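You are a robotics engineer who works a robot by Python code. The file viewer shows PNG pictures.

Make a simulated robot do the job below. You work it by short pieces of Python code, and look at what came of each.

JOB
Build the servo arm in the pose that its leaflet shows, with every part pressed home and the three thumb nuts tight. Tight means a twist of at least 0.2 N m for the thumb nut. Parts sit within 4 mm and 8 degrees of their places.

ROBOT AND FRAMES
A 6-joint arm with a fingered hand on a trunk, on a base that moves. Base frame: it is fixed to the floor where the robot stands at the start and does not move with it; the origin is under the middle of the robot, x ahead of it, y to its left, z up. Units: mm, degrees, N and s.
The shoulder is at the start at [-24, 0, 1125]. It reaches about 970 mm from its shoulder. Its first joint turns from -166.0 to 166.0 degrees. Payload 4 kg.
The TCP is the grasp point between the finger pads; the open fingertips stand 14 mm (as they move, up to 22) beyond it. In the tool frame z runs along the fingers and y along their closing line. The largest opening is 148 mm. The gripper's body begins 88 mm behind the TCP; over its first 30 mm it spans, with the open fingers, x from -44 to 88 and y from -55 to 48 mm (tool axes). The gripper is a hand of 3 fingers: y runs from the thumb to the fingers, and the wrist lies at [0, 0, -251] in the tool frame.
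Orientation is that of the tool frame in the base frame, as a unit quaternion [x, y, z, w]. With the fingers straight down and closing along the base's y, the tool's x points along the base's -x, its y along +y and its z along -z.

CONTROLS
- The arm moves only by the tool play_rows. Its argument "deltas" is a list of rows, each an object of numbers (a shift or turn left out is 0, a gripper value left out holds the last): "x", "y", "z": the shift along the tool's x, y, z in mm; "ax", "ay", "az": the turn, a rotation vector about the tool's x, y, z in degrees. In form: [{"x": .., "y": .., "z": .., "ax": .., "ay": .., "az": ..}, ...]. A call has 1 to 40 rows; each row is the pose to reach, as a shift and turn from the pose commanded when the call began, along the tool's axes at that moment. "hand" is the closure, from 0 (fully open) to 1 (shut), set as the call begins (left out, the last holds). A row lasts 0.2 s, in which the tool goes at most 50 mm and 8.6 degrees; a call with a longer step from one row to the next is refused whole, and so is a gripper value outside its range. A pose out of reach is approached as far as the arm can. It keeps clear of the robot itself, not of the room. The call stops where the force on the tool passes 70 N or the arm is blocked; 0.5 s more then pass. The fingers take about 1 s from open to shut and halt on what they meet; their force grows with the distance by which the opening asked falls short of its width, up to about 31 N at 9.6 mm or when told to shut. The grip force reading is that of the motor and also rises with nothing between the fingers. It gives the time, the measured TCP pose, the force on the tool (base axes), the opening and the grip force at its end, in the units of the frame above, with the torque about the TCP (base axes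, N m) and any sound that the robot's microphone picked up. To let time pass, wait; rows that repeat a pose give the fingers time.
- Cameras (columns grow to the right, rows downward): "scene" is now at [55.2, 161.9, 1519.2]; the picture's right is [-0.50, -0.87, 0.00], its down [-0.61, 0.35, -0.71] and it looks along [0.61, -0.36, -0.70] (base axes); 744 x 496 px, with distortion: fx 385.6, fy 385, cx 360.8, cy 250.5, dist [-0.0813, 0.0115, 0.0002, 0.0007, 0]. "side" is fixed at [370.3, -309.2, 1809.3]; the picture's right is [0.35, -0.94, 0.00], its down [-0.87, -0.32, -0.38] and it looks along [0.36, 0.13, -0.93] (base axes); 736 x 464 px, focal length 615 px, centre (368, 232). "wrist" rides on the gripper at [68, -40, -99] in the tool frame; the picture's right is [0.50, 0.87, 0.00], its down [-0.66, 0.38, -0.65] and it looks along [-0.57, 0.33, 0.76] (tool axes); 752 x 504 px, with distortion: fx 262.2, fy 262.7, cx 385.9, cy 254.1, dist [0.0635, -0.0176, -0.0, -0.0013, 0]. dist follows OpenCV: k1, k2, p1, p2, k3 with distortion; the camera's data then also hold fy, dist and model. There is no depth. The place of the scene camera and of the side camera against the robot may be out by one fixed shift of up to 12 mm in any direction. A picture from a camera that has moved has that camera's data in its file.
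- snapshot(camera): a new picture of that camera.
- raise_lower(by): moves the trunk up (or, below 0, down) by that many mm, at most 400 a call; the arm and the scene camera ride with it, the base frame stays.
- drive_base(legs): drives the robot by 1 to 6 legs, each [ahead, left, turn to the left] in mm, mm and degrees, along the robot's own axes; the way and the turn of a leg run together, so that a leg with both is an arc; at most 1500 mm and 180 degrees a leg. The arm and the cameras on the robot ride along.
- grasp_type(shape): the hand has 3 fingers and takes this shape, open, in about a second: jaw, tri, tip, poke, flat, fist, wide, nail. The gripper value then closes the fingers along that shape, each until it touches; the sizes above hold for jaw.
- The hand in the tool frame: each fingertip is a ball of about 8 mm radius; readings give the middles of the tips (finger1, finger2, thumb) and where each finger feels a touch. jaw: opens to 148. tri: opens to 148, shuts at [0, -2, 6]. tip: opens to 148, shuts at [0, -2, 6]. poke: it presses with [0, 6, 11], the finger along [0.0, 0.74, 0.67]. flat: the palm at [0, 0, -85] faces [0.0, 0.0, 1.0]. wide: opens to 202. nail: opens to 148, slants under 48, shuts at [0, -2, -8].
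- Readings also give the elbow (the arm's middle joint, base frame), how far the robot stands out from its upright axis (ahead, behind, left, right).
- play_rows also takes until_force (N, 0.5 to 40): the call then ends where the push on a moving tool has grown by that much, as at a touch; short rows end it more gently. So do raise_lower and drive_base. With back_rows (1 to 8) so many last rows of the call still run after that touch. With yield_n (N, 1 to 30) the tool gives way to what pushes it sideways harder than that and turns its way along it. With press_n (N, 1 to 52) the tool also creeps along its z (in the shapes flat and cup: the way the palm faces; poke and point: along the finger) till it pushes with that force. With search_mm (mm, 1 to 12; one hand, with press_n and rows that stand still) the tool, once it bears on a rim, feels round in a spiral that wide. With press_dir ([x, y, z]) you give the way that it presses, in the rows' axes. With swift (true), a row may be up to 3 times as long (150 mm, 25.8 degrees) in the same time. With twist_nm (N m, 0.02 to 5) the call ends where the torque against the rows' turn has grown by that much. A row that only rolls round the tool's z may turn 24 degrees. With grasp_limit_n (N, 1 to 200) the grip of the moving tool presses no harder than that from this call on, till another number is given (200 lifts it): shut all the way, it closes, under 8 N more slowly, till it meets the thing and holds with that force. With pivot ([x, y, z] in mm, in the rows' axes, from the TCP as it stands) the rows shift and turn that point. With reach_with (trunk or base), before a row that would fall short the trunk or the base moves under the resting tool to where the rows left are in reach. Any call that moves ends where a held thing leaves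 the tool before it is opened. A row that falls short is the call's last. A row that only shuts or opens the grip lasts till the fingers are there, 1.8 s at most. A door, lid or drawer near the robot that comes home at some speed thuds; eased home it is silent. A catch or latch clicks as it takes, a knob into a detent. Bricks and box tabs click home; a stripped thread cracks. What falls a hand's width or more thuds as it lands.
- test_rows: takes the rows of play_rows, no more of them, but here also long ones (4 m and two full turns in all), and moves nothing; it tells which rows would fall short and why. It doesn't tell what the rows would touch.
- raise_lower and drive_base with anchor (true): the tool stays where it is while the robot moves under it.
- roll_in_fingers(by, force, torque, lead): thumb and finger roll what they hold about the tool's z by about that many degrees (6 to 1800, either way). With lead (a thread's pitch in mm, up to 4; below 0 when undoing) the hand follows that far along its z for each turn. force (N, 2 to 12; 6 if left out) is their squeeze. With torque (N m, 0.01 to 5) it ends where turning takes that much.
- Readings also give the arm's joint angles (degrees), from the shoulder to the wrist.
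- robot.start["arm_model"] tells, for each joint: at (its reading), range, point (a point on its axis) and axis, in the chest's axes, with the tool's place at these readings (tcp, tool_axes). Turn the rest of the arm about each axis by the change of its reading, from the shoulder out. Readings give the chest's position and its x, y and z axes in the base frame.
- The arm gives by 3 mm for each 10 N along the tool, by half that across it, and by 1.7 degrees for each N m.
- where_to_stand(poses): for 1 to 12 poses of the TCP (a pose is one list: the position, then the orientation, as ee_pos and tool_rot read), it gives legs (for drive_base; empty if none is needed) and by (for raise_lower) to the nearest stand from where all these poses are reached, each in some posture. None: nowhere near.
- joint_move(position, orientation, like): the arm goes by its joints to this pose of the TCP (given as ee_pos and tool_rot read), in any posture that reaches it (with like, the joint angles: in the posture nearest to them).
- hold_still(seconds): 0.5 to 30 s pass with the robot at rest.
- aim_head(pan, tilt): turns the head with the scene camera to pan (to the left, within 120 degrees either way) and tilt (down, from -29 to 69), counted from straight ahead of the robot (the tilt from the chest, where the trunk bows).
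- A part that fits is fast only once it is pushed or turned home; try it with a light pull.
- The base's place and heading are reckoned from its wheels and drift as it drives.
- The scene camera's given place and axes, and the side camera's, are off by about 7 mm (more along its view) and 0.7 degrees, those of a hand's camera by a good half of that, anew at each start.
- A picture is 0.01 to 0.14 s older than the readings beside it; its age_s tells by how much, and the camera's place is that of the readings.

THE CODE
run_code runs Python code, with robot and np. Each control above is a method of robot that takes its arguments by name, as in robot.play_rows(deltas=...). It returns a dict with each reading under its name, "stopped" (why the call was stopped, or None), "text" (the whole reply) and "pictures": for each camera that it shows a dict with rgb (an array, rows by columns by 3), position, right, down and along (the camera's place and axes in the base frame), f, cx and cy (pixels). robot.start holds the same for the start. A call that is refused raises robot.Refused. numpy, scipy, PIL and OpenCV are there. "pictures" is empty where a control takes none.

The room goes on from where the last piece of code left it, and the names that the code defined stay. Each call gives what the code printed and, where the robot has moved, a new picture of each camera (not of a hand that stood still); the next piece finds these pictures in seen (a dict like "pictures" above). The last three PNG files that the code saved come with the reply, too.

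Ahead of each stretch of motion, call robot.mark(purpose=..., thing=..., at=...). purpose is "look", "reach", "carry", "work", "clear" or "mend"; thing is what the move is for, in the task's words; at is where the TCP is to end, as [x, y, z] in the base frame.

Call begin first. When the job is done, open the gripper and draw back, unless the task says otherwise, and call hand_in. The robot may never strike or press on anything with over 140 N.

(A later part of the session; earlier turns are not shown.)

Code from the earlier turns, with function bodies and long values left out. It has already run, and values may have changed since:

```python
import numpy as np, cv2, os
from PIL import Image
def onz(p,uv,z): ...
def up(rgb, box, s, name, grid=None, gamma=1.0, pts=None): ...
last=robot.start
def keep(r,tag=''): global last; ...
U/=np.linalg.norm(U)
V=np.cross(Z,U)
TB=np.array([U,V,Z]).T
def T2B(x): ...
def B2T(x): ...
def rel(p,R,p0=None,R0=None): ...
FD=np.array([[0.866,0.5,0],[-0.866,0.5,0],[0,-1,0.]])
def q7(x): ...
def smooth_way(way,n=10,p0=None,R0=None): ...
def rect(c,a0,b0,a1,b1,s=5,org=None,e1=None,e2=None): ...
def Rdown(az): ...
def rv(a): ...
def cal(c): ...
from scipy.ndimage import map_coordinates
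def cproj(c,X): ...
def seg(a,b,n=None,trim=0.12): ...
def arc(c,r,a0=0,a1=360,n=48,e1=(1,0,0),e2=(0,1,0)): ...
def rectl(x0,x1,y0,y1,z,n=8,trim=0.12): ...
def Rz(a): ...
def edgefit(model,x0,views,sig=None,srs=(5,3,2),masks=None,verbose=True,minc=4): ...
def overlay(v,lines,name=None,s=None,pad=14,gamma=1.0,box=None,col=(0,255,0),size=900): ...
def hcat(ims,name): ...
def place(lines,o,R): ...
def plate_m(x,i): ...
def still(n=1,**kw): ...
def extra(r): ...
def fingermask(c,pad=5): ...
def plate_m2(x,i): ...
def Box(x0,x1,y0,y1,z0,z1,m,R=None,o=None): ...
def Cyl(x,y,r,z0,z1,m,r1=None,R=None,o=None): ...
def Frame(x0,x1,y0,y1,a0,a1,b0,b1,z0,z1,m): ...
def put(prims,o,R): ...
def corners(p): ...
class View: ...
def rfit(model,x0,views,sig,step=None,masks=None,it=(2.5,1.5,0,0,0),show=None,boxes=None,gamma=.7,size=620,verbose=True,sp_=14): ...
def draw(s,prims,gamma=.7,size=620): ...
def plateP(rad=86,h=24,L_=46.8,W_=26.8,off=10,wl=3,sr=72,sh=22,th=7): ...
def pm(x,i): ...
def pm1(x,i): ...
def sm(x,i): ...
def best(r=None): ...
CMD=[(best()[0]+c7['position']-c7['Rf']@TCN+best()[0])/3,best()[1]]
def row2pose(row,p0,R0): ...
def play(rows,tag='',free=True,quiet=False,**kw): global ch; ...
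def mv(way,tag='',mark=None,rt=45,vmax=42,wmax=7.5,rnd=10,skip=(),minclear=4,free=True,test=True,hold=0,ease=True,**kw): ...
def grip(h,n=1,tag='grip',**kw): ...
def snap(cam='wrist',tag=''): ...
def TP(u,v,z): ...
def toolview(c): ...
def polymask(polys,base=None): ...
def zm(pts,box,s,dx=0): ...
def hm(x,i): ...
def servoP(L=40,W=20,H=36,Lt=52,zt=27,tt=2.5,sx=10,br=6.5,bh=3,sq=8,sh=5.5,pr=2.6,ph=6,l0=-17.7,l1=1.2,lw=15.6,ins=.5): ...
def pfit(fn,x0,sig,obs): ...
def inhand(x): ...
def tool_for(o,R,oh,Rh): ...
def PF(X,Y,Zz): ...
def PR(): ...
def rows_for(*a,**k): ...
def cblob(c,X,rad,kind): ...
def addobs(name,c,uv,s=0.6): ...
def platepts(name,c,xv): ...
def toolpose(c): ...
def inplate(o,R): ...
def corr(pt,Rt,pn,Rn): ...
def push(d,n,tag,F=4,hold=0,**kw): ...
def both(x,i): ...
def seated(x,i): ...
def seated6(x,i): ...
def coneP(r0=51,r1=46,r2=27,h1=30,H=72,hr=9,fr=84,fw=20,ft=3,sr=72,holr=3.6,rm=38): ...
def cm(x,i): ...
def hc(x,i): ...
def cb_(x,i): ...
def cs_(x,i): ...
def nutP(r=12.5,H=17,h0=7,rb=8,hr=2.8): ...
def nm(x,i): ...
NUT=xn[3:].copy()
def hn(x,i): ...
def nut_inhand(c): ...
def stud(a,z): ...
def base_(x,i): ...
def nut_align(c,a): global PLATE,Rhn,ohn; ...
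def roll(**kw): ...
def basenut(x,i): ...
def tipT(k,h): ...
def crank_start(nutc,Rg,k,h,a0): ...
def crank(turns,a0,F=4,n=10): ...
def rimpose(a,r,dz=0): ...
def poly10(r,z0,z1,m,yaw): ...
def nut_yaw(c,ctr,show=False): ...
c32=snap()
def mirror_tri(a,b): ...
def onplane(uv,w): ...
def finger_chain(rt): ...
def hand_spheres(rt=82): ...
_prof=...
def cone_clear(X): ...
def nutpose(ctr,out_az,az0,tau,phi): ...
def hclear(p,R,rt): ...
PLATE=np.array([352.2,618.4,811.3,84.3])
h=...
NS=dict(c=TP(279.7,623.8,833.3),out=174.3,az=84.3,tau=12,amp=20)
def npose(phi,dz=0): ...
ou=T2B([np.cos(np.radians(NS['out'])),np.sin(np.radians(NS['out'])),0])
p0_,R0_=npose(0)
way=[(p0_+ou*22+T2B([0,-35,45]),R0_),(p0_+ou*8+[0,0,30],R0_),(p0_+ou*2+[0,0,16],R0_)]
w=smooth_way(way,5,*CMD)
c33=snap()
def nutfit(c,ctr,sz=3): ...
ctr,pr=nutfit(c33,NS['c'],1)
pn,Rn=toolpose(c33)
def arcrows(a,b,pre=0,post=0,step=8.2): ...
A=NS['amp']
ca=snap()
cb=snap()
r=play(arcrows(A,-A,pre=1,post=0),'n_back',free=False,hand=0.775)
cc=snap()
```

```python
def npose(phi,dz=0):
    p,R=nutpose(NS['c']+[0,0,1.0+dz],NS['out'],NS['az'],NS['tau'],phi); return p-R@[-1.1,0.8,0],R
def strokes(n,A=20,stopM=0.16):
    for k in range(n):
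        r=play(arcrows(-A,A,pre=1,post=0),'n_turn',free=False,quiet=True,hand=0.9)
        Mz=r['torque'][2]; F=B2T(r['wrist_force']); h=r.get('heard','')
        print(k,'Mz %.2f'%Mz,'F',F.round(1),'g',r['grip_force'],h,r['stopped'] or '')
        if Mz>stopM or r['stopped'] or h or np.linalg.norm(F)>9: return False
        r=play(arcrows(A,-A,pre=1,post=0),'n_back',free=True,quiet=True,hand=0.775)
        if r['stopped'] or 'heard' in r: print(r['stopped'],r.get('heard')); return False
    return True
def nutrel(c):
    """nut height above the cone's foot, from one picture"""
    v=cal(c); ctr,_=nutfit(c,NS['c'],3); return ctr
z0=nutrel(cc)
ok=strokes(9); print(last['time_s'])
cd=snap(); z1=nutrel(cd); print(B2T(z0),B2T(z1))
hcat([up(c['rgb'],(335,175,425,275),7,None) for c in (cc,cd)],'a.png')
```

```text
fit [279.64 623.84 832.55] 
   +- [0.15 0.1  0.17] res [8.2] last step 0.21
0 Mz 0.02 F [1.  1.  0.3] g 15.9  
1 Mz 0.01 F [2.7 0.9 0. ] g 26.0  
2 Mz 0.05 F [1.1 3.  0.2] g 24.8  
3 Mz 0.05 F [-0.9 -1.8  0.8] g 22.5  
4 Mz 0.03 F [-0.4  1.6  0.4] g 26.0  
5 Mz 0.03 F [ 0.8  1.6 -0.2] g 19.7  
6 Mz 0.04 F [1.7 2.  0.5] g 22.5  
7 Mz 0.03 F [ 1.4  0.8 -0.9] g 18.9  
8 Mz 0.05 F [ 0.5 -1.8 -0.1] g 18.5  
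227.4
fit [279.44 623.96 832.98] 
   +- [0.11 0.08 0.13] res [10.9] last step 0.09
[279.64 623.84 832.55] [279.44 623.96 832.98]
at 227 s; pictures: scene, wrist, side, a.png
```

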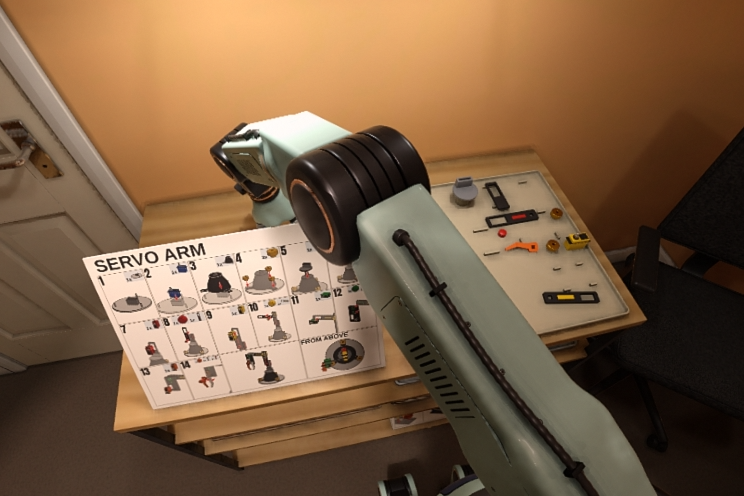

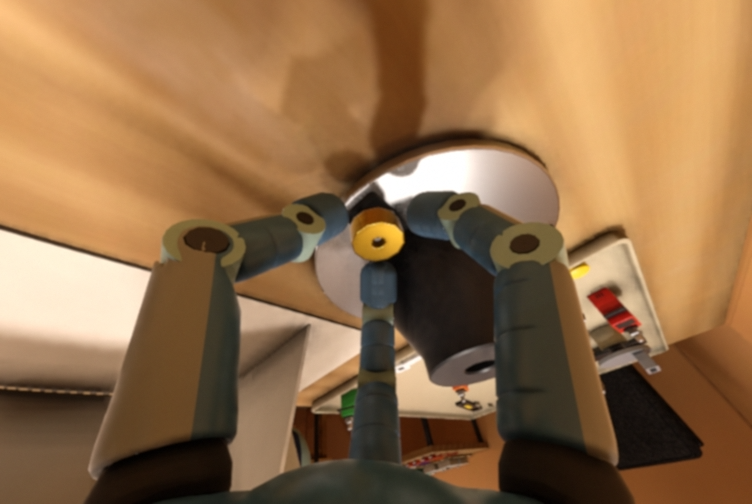

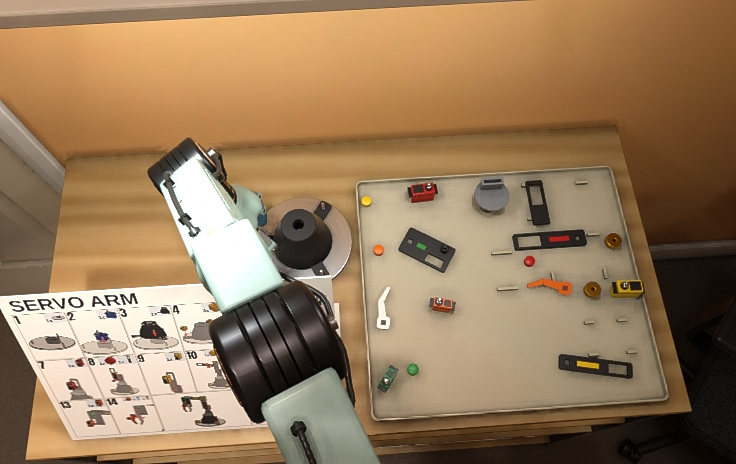

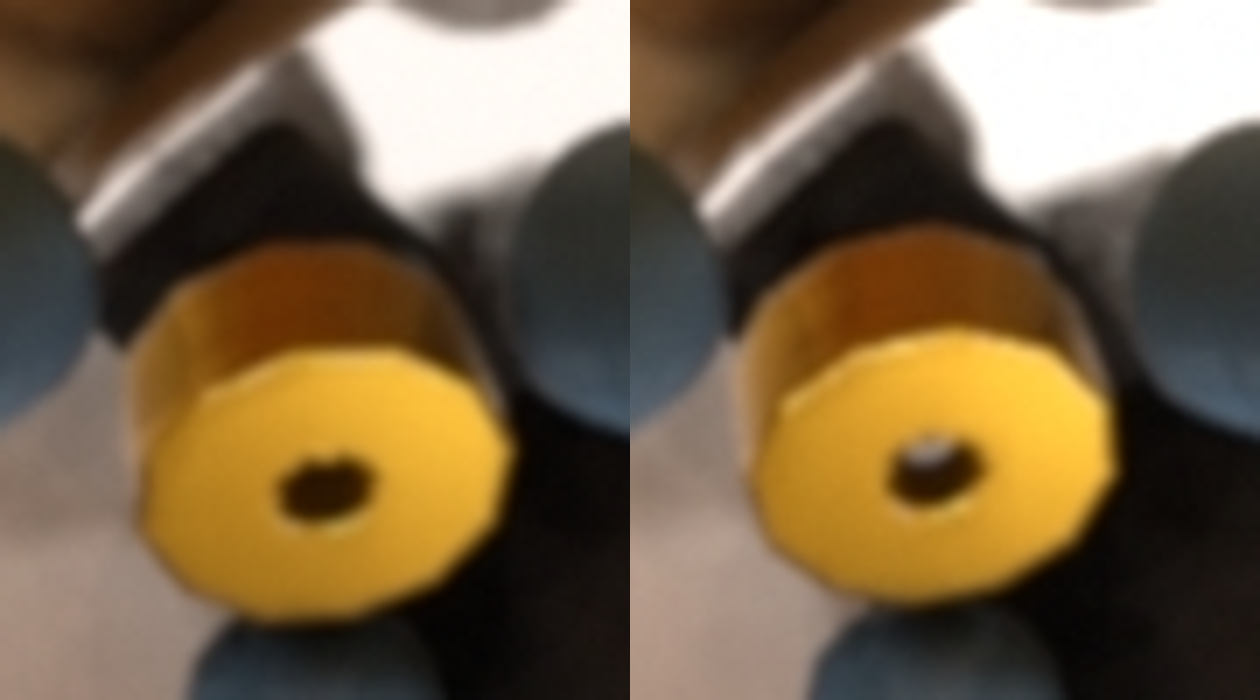

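```python
def strokes(n,A=20,stopM=0.13,dz=0.2,zmin=828.3):
    for k in range(n):
        NS['c'][2]=max(zmin,NS['c'][2]-dz)
        r=play(arcrows(-A,A,pre=1,post=0),'n_turn',free=False,quiet=True,hand=0.9)
        Mz=r['torque'][2]; F=B2T(r['wrist_force']); h=r.get('heard','')
        print('%d:%.2f/%.0fN'%(k,Mz,np.linalg.norm(F)),h,r['stopped'] or '',end=' ')
        if Mz>stopM or r['stopped'] or h or np.linalg.norm(F)>9: print(F); return False
        r=play(arcrows(A,-A,pre=1,post=0),'n_back',free=True,quiet=True,hand=0.775)
        if r['stopped'] or 'heard' in r: print(r['stopped'],r.get('heard')); return False
    return True
NS['c']=TP(279.4,624.0,831.9)
ok=strokes(18); print(last['time_s'],B2T(NS['c']),last['fingertips'])
ce=snap()
hcat([up(c['rgb'],(335,175,425,275),7,None) for c in (cd,ce)],'a.png')
```

```text
0:0.02/1N   1:0.04/3N   2:-0.03/3N   3:0.03/5N   4:0.03/3N   5:0.05/3N   6:0.02/2N   7:0.04/3N   8:0.05/2N   9:0.03/4N   10:0.00/4N   11:0.01/3N   12:0.02/2N   13:0.02/1N   14:0.02/3N   15:0.01/4N   16:0.05/4N   17:0.02/3N   308.3 [279.4 624.  828.3] [[21.3, 11.3, 6.3], [-20.8, 13.5, 6.0], [0.1, -23.7, 6.3]]
at 308 s; pictures: scene, wrist, side, a.png
```

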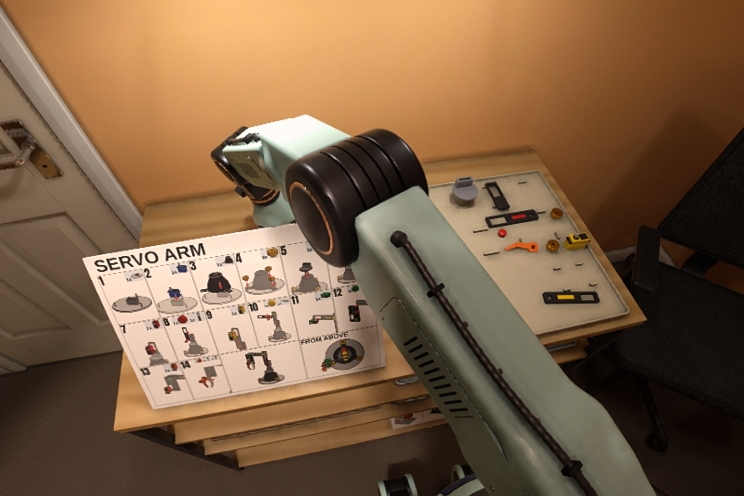

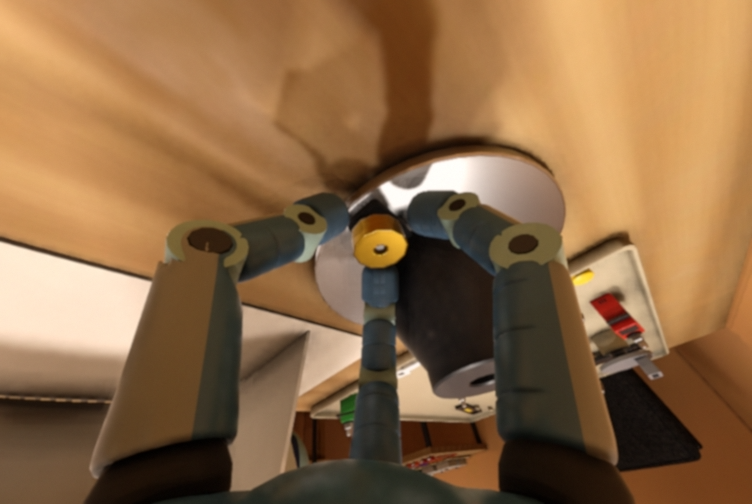

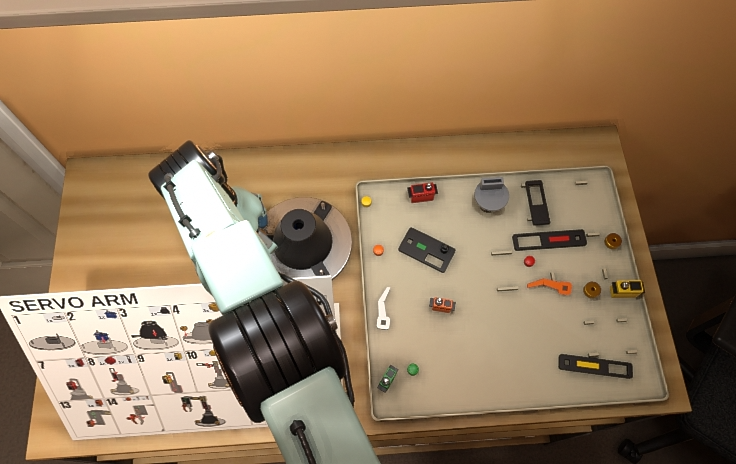

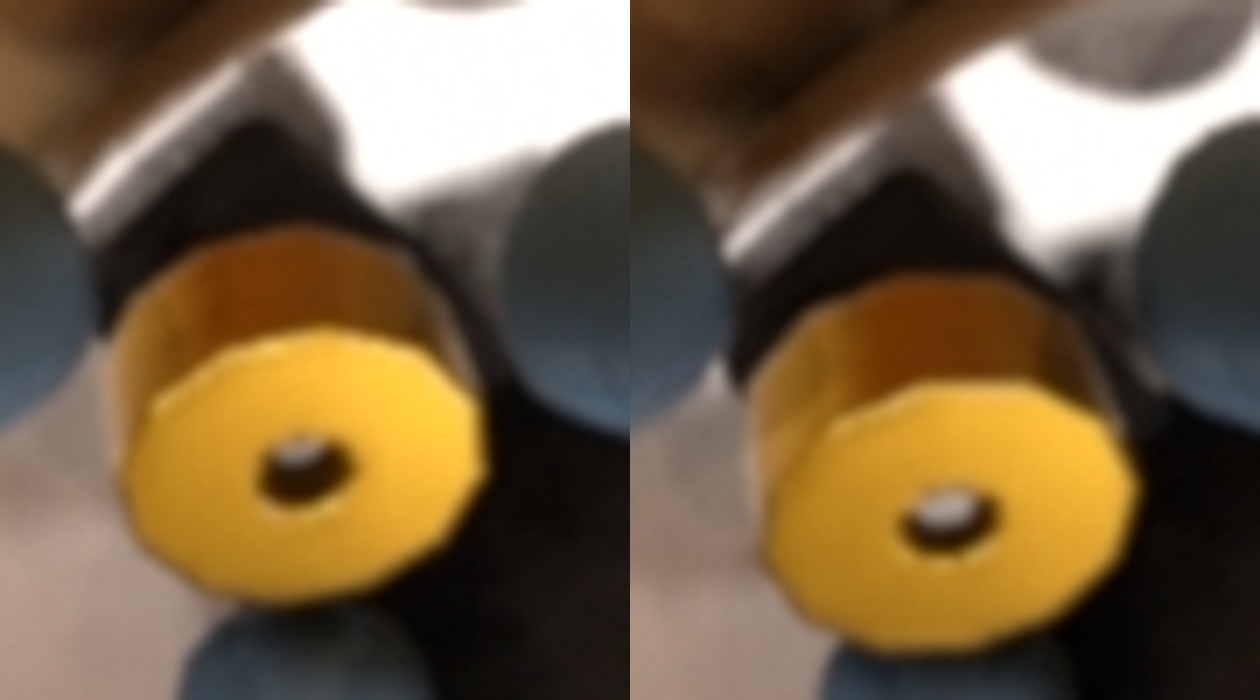

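```python
def nut_angle(c,ctr):
    v=cal(c); top=ctr+[0,0,5.2]
    a=np.radians(np.arange(0,360,2.)); rr=np.arange(10.5,15.5,.1)
    for _ in range(2):
        X=top+rr[None,:,None]*(np.cos(a)[:,None,None]*U+np.sin(a)[:,None,None]*V); uv=cproj(v,X.reshape(-1,3)).reshape(len(a),len(rr),2)
        im=cv2.GaussianBlur(v['rgb'].astype(np.float32),(0,0),.6); sc=im[...,0]+im[...,1]-1.5*im[...,2]
        pr=map_coordinates(sc,[uv[...,1],uv[...,0]],order=3); g=-(pr[:,4:]-pr[:,:-4]); w=np.clip(g-.6*g.max(1,keepdims=True),0,None); R_=(w*rr[2:-2]).sum(1)/(w.sum(1)+1e-9)
        Am=np.c_[np.ones(len(a)),np.cos(a),np.sin(a),np.cos(2*a),np.sin(2*a),np.cos(12*a),np.sin(12*a)]; wt=np.clip(g.max(1),0,30)
        for __ in range(4):
            co=np.linalg.lstsq(Am*wt[:,None],R_*wt,rcond=None)[0]; wt=np.clip(g.max(1),0,30)/(1+((R_-Am@co)/.2)**2)
        top=top+co[1]*U+co[2]*V
    return np.degrees(np.arctan2(co[6],co[5]))/12%30,np.hypot(co[5],co[6])
ctr,_=nutfit(ce,NS['c']+[0,0,2],3)
print([np.round(nut_angle(c,k),2) for c,k in ((ca,z0),(cc,z0),(cd,z1),(ce,ctr))])
x=rfit(basenut,np.r_[352,618,811.3,85,7,0,0],[cal(ce)],[3,3,.5,3,3,.7,.7],masks=[fingermask(ce,3)],it=(2,1,.5,0,0))
draw(View(cal(ce),basenut(x,0),box=(310,140,570,300)),basenut(x,0),size=1100).save('a.png')
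NS['c']=ctr.copy()
for k in range(2):
    r=play(arcrows(-A,A,pre=1,post=0),'n_turn',free=False,hand=0.9); print(r['fingertips'],r.get('touch')); c=snap(); print(nut_angle(c,ctr))
    r=play(arcrows(A,-A,pre=1,post=0),'n_back',free=True,quiet=True,hand=0.775); c=snap(); print(nut_angle(c,ctr))
```

```text
fit [280.18 623.83 830.32] 
   +- [0.2  0.12 0.23] res [12.9] last step 0.12
[array([24.71,  0.13]), array([22.3 ,  0.15]), array([6.17, 0.14]), array([20.73,  0.14])]
fit [351.47 619.08 810.78  85.39   7.54  -0.78   0.11] 
   +- [0.07 0.07 0.07 0.13 0.25 0.17 0.22] res [15.1] last step 0.19
[n_turn] t=310.0 T [278.43 625.87 836.02] dev [-0.49  0.21 -0.52] F(T) [-0.7 -3.   0.2] M(T) [-0.01  0.03  0.05] open 22.7 grip 25.7 q [-26  66  43 -12  73 143]
[[16.9, 8.2, 6.0], [-16.1, 9.1, 4.9], [-0.2, -15.8, 4.2]] [[12.4, 5.8, 4.5], [-11.7, 9.3, 4.5], [1.0, -12.7, 5.2]]
(np.float64(25.035940500477793), np.float64(0.043819331580778734))
(np.float64(21.628631545427538), np.float64(0.1312855180598714))
[n_turn] t=314.6 T [278.94 626.59 835.64] dev [ 0.03  0.94 -0.89] F(T) [0.1 3.1 0. ] M(T) [0.05 0.08 0.01] open 22.0 grip 23.9 q [-26  66  44 -12  73 143]
[[14.5, 8.3, 5.0], [-16.5, 11.0, 6.4], [0.3, -16.9, 4.1]] [[10.7, 5.9, 4.9], [-12.6, 7.2, 5.4], [-0.9, -11.8, 5.4]]
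(np.float64(28.356145519381553), np.float64(0.10292265786335178))
(np.float64(26.867595738511252), np.float64(0.11724459280134475))
at 318 s; pictures: scene, wrist, side, a.png
```

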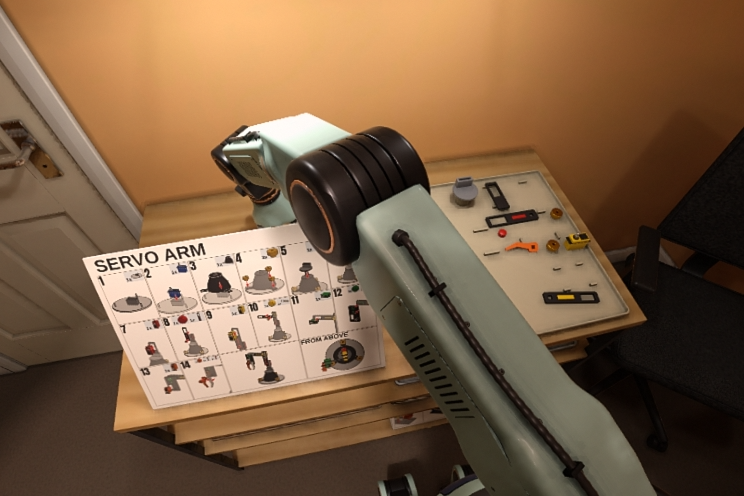

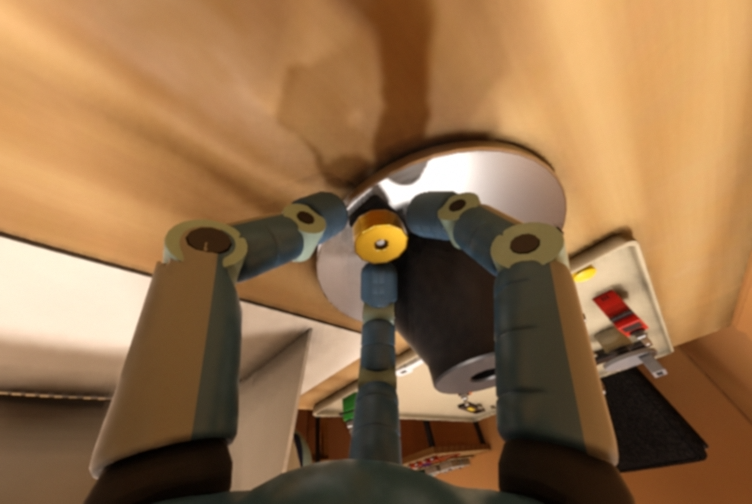

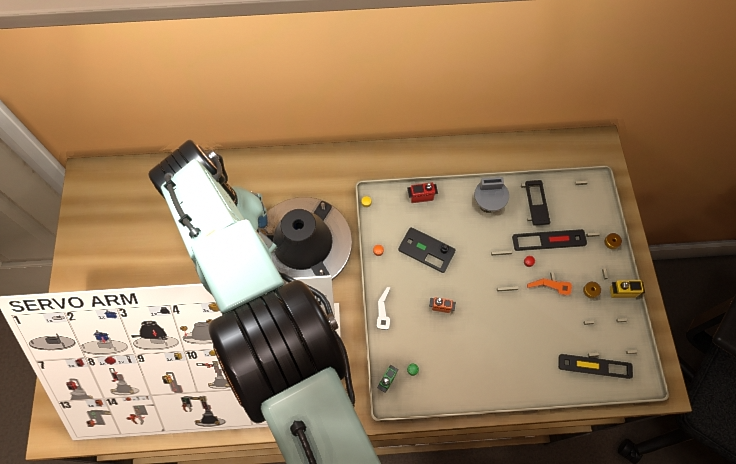

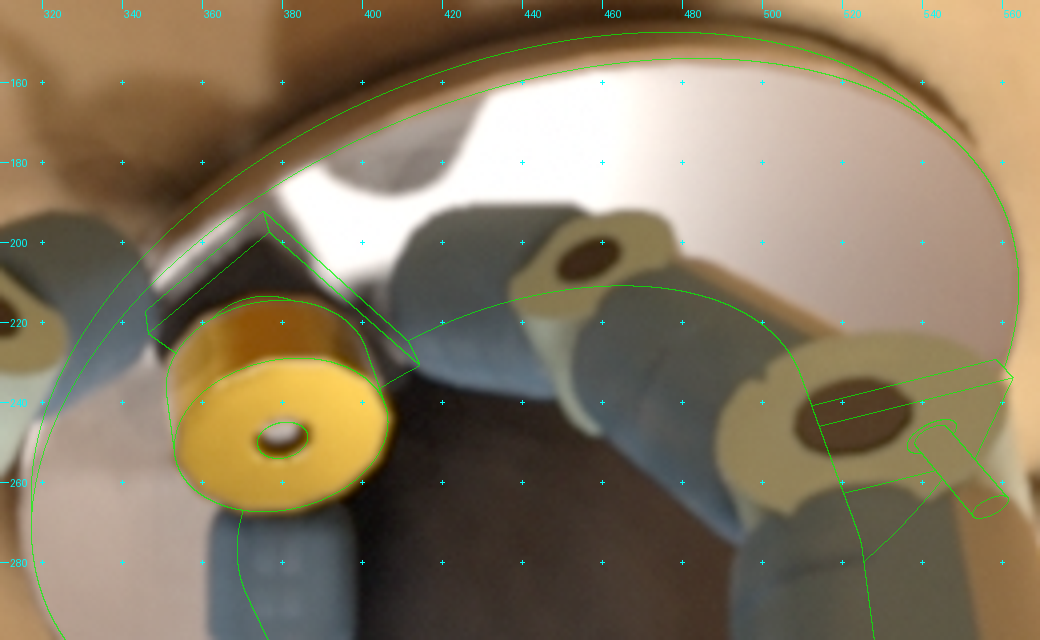

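```python
NS['tau']=14
def stroke1(A0,A1,Anext,look=True,hand=0.9):
    r=play(arcrows(-A0,A1,pre=1,post=0),'n_turn',free=False,quiet=True,hand=hand)
    s='end F %s Mz %.2f'%(B2T(r['wrist_force']).round(1),r['torque'][2]); Mz=r['torque'][2]
    r=play(arcrows(A1,-Anext,pre=1,post=0),'n_back',free=True,quiet=True,hand=0.775)
    s+=' | back F %s %s'%(B2T(r['wrist_force']).round(1),r.get('touch'))
    if look: s+=' ang %.1f'%nut_angle(snap(),NS['c'])[0]
    print(s); return r
stroke1(20,24,24); stroke1(24,27,27); stroke1(27,30,30)
```

```text
end F [ 1.3  3.1 -2. ] Mz 0.04 | back F [-0.2  0.8 -0.7] None ang 17.4
end F [ 1.5  0.5 -0.1] Mz 0.03 | back F [ 0.9  0.6 -0.4] None ang 27.7
end F [ 0.8 -1.1 -1.5] Mz 0.07 | back F [-0.2 -0.6 -0.1] None ang 2.4
at 335 s; pictures: scene, wrist, side
```

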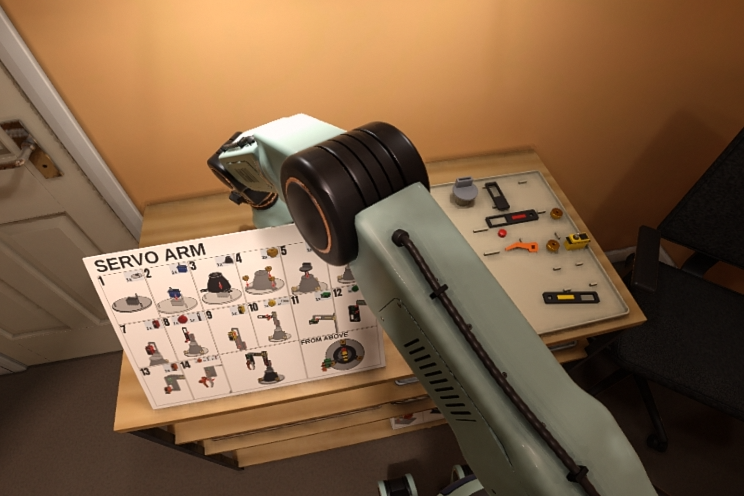

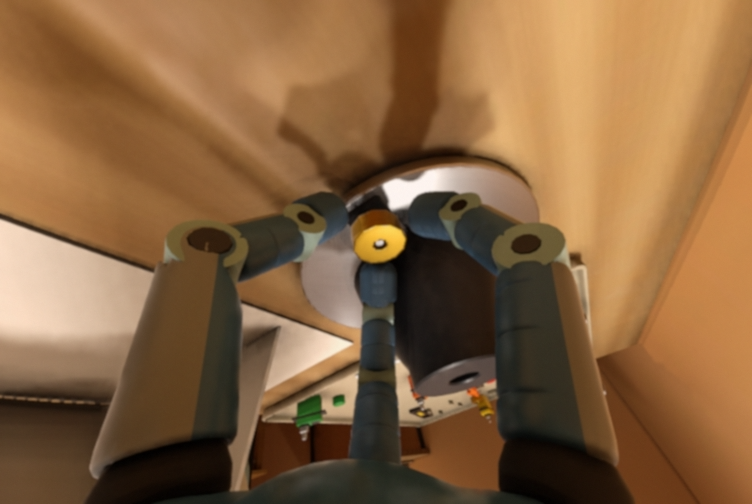

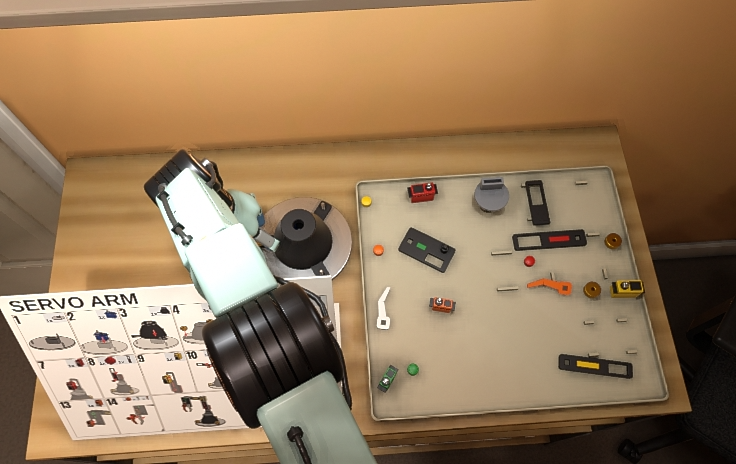

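```python
NS['c'][2]-=0.4
ok=strokes(16,A=30,dz=0.18,zmin=828.0); print(last['time_s'],B2T(NS['c']),last['fingertips'])
```

```text
0:0.04/2N   1:0.08/2N   2:0.06/2N   3:0.05/1N   4:0.19/2N   [-0.66 -1.9   0.8 ]
358.9 [280.18 623.83 829.02] [[16.9, 7.8, 5.0], [-15.9, 8.6, 4.4], [-0.2, -17.2, 3.8]]
at 359 s; pictures: scene, wrist, side
```

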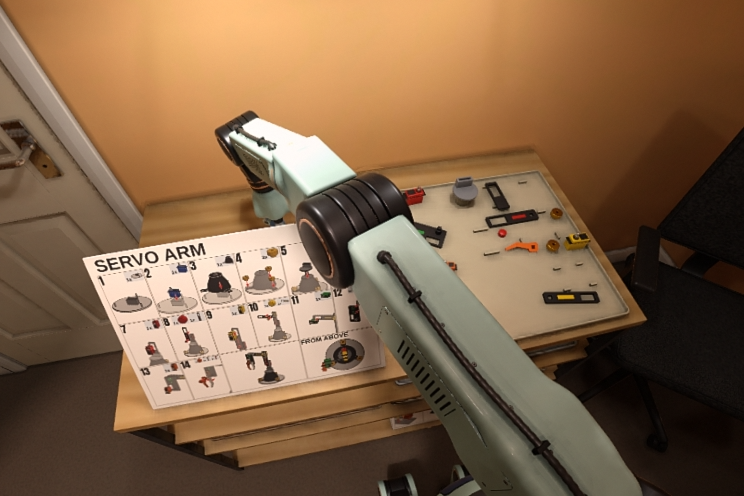

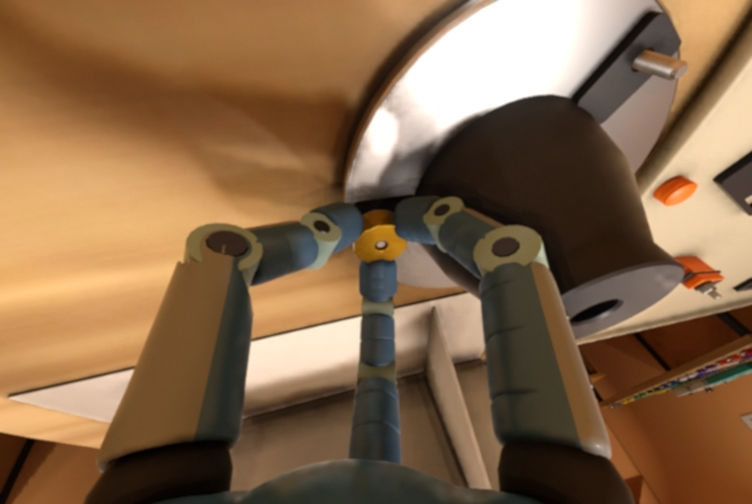

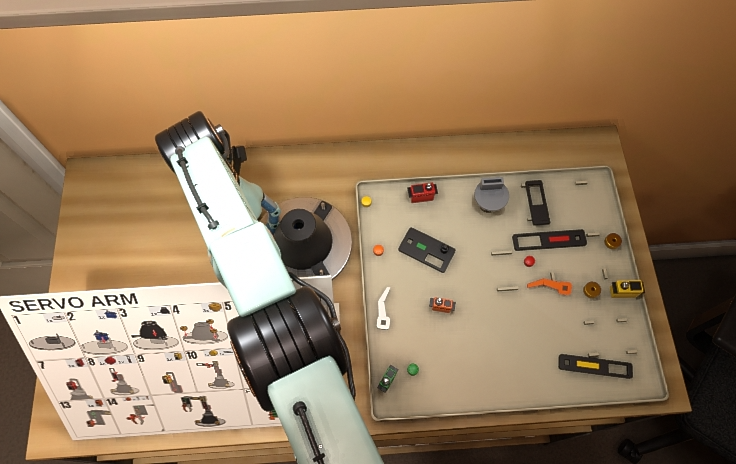

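```python
def tighten(A1=30,target=0.30,start=-18):
    play(arcrows(A1,start,pre=1),'n_back',free=True,quiet=True,hand=0.775)
    a0=nut_angle(snap(),NS['c'])[0]
    play([rel(*npose(start),*CMD)],'n_grip',free=False,quiet=True,hand=0.94); phi=start; M=0
    while phi<28:
        st=8 if M<0.15 else 4
        r=play(arcrows(phi,phi+st),'n_tight',free=False,quiet=True); phi+=st; M=r['torque'][2]
        print('%d: %.2f (%.0f N)'%(phi,M,np.linalg.norm(r['wrist_force'])),r.get('heard',''),end='  ')
        if M>=target+.02 or 'heard' in r: break
    print(r['fingertips']); return phi,M,a0
phi,M,a0=tighten()
```

```text
-10: 0.02 (3 N)   -2: -0.01 (2 N)   6: 0.00 (4 N)   14: 0.02 (4 N)   22: 0.02 (4 N)   30: 0.15 (5 N)   [[16.3, 7.5, 5.3], [-15.9, 10.5, 4.4], [0.0, -16.4, 3.7]]
at 365 s; pictures: scene, wrist, side
```

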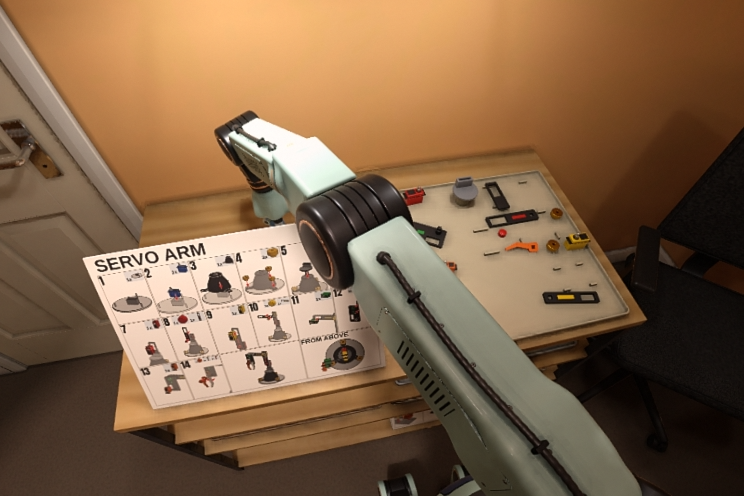

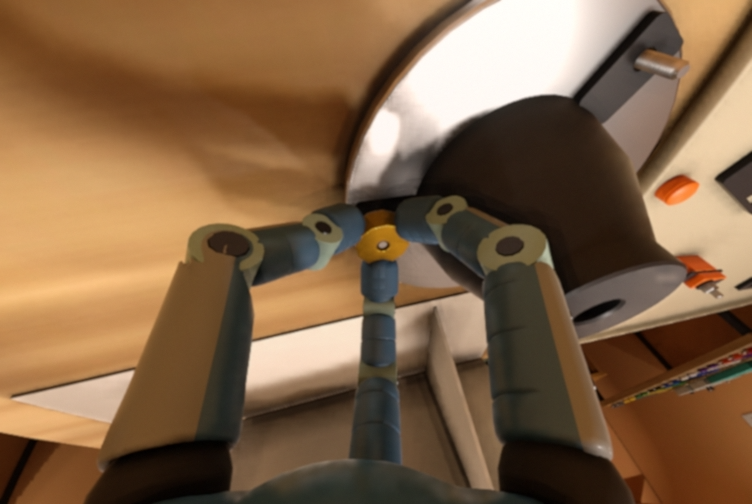

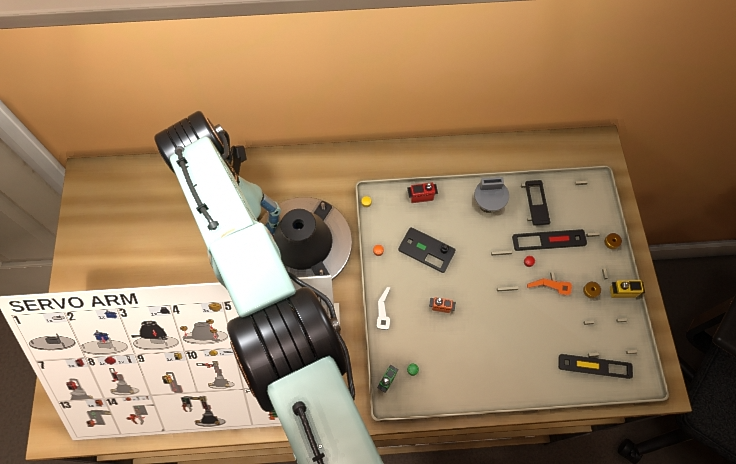

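```python
def strokes(n,A0=28,A1=24,stopM=0.13,dz=0.16,zmin=828.0):
    for k in range(n):
        NS['c'][2]=max(zmin,NS['c'][2]-dz)
        r=play(arcrows(-A0,A1,pre=1,post=0),'n_turn',free=False,quiet=True,hand=0.9)
        Mz=r['torque'][2]; F=B2T(r['wrist_force']); h=r.get('heard','')
        print('%d:%.2f/%.0fN'%(k,Mz,np.linalg.norm(F)),h,r['stopped'] or '',end=' ')
        if Mz>stopM or r['stopped'] or h or np.linalg.norm(F)>9: print(F); return False
        r=play(arcrows(A1,-A0,pre=1,post=0),'n_back',free=True,quiet=True,hand=0.775)
        if r['stopped'] or 'heard' in r or 'touch' in r: print(r['stopped'],r.get('heard'),r.get('touch'))
        if r['stopped'] or 'heard' in r: return False
    return True
play(arcrows(30,-28,pre=1),'n_back',free=True,quiet=True,hand=0.775)
cf=snap(); ctr,_=nutfit(cf,NS['c'],2); NS['c']=(NS['c']+ctr)/2
ok=strokes(10); print(last['time_s'],B2T(NS['c']))
cg=snap()
hcat([up(c['rgb'],(335,175,425,275),7,None) for c in (cf,cg)],'a.png')
```

```text
fit [280.85 623.87 828.74] 
   +- [0.14 0.08 0.15] res [17.5] last step 0.02
0:0.05/4N   None None [None, [-35.1, 27.2, -3.6], None]
1:0.06/3N   None None [None, [-24.3, 18.7, 10.8], None]
2:0.28/1N   [-0.56  0.7  -0.5 ]
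381.3 [280.51 623.85 828.4 ]
at 381 s; pictures: scene, wrist, side, a.png
```

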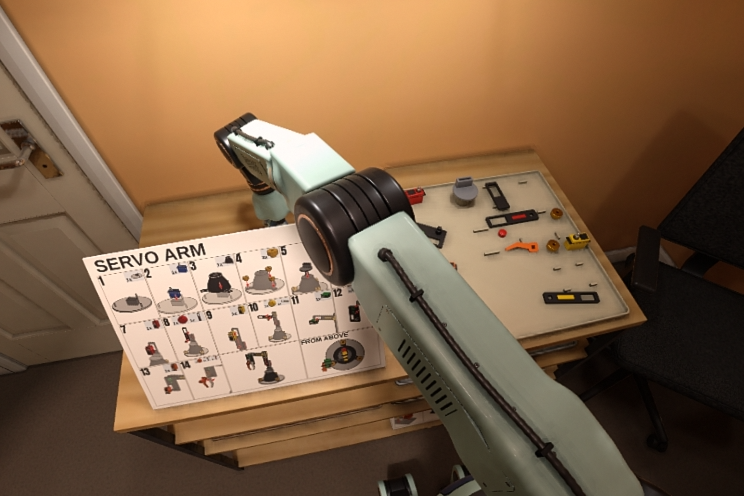

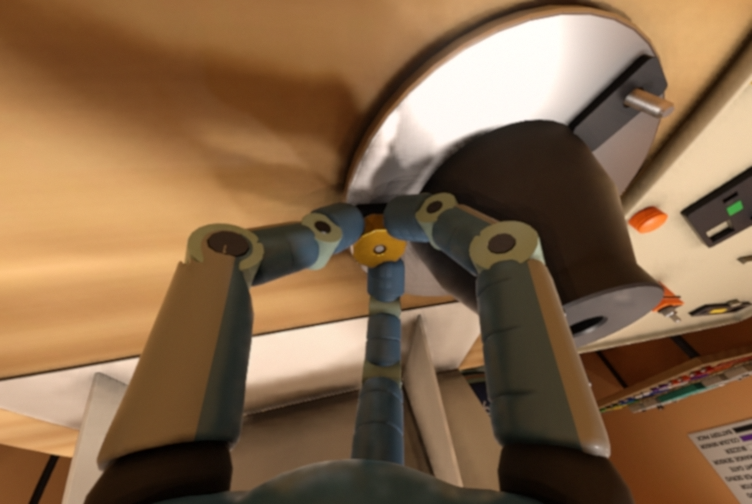

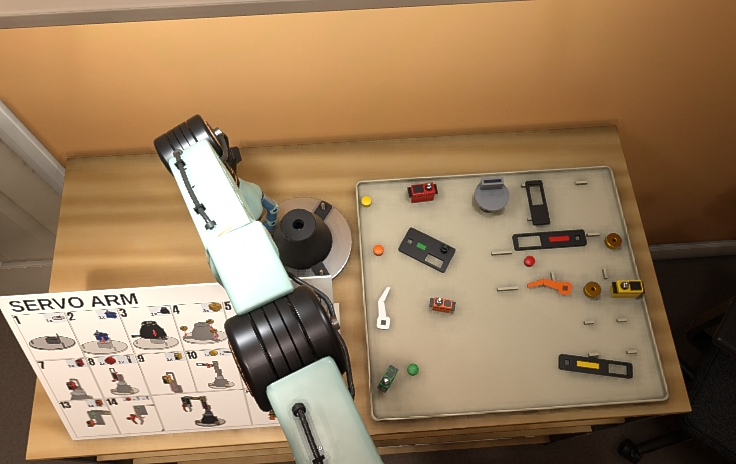

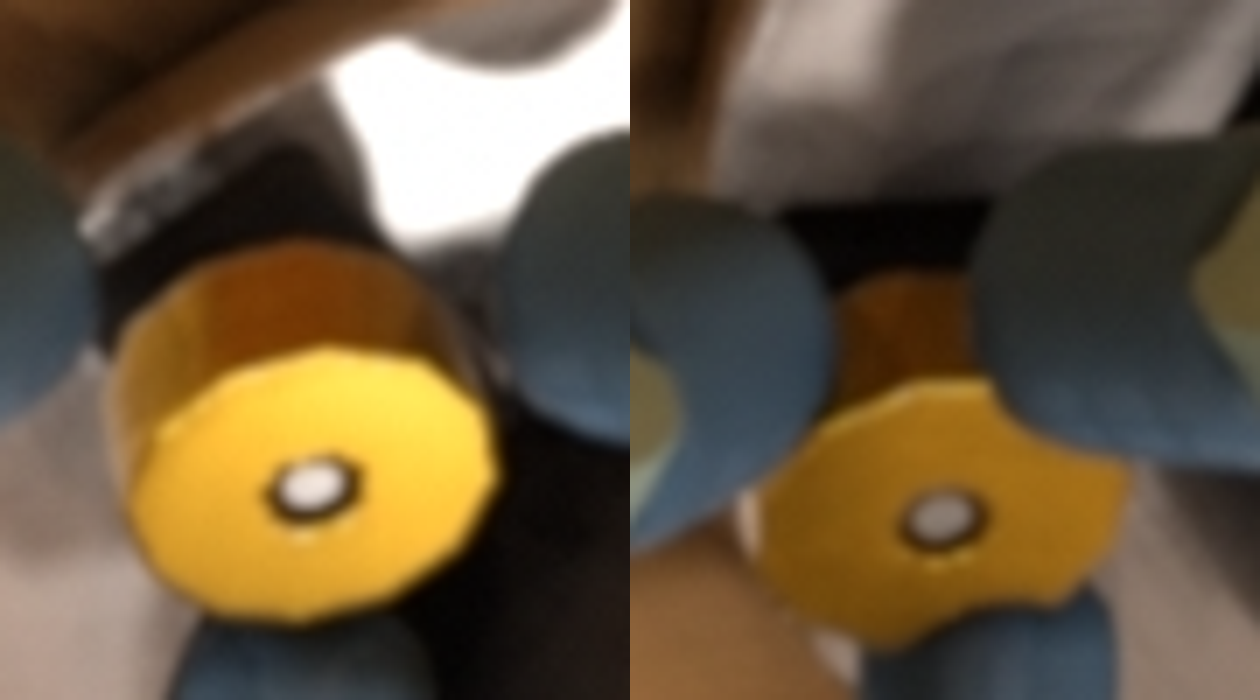

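```python
phi,M,a0=tighten(A1=24,target=0.31,start=-18)
r=keep(robot.hold_still(seconds=0.5),'hold'); print(r['torque'],r['wrist_force'],r.get('heard'))
```

```text
-10: 0.19 (4 N)   -6: 0.24 (2 N)   -2: 0.29 (3 N)   2: 0.00 (9 N)   10: 0.03 (5 N)   Traceback (most recent call last):
  File "code84", line 2, in <module>
    phi,M,a0=tighten(A1=24,target=0.31,start=-18)
             ~~~~~~~^^^^^^^^^^^^^^^^^^^^^^^^^^^^^
  File "code82", line 8, in tighten
    r=play(arcrows(phi,phi+st),'n_tight',free=False,quiet=True); phi+=st; M=r['torque'][2]
  File "code39", line 12, in play
    r=keep(robot.play_rows(deltas=rows,**kw),tag); ch=chest(r)
           ~~~~~~~~~~~~~~~^^^^^^^^^^^^^^^^^^
Refused: row 1 steps farther than a row can; nothing moved
at 388 s; pictures: scene, wrist, side
```

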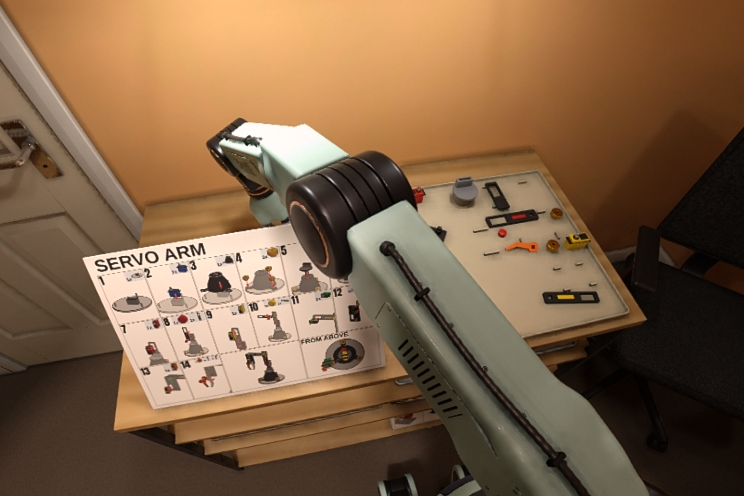

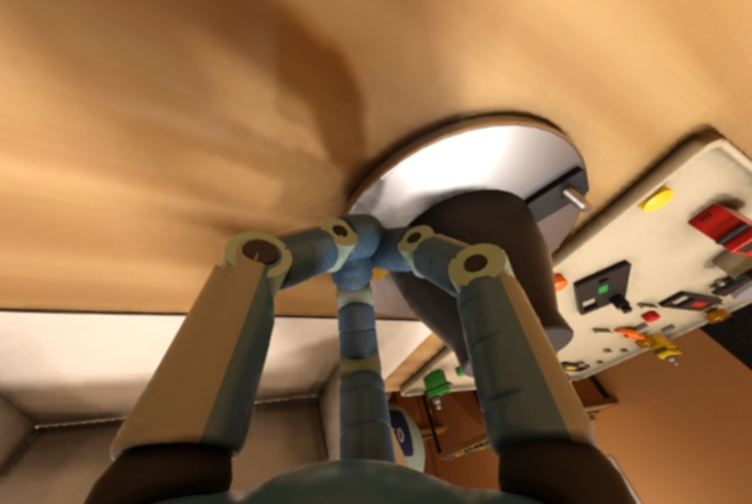

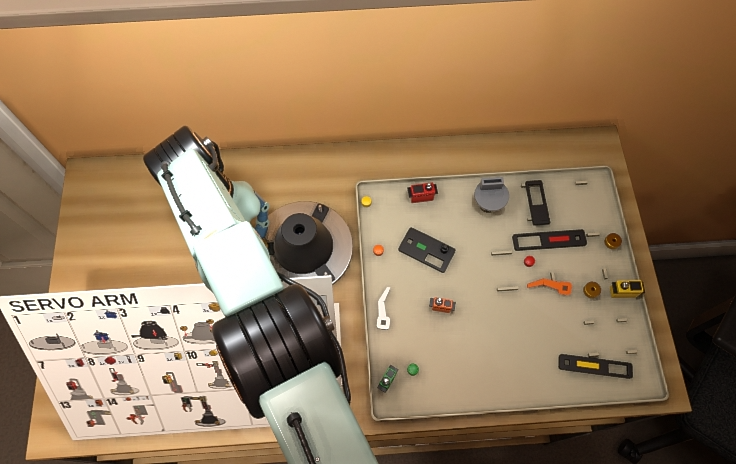

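```python
import inspect
print(last['text'])
print(CMD, best())
print(NS)
```

```text
time_s: 388.3
ee_pos: [686.3, 14.2, 838.4]
tool_rot: [0.982, 0.15, 0.022, 0.116]
wrist_force: [3.0, 2.6, 2.8]
torque: [0.01, 0.02, 0.03]
opening: 4.7
grip_force: 26.4
shape: tip
fingertips: [[-1.3, 5.2, 0.0], [-9.2, -9.5, -0.9], [-0.1, -4.8, 3.2]]
joint angles: [-27.8, 64.4, 0.0, 46.9, -16.3, 69.6, 128.6]
elbow: [462.7, -178.9, 1209.1]
joints allow a turn about the tool's z of: [40.0, -300.0]
trunk travel left (down, up): [-275.0, 42.0]
robot x, y, heading: [240.8, -440.9, 21.6]
stands out: [681.0, 278.0, 384.0, 260.0]
chest position: [190.1, -465.0, 1128.7]
chest axes: [[0.9227, 0.3622, -0.1321], [-0.3654, 0.9308, -0.0001], [0.1229, 0.0483, 0.9912]]
head pan, tilt: [-8.0, 55.0]
stops so far: 2
stopped in row 1: the held thing left the tool; the commanded pose is now the measured one
[array([686.65,  12.91, 837.06]), array([[ 0.95,  0.29,  0.08],
       [ 0.3 , -0.93, -0.22],
       [ 0.01,  0.23, -0.97]])] (array([687.06,  13.4 , 837.93]), array([[ 0.95,  0.29,  0.08],
       [ 0.3 , -0.93, -0.22],
       [ 0.01,  0.23, -0.97]]))
{'c': array([683.96,   8.84, 828.4 ]), 'out': 174.3, 'az': 84.3, 'tau': 14, 'amp': 20}
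at 388 s; pictures: none, as the robot has not moved
```

```python
cw=snap('wrist'); cs=snap('side'); cc=snap('scene')
up(cw['rgb'],(200,100,600,420),2.5,'a.png',gamma=.7)
Image.fromarray(cs['rgb']).resize((1472,928),Image.BICUBIC).save('b.png')
Image.fromarray(cc['rgb']).resize((1488,992),Image.BICUBIC).save('c.png')
```

```text
at 388 s; pictures: a.png, b.png, c.png
```

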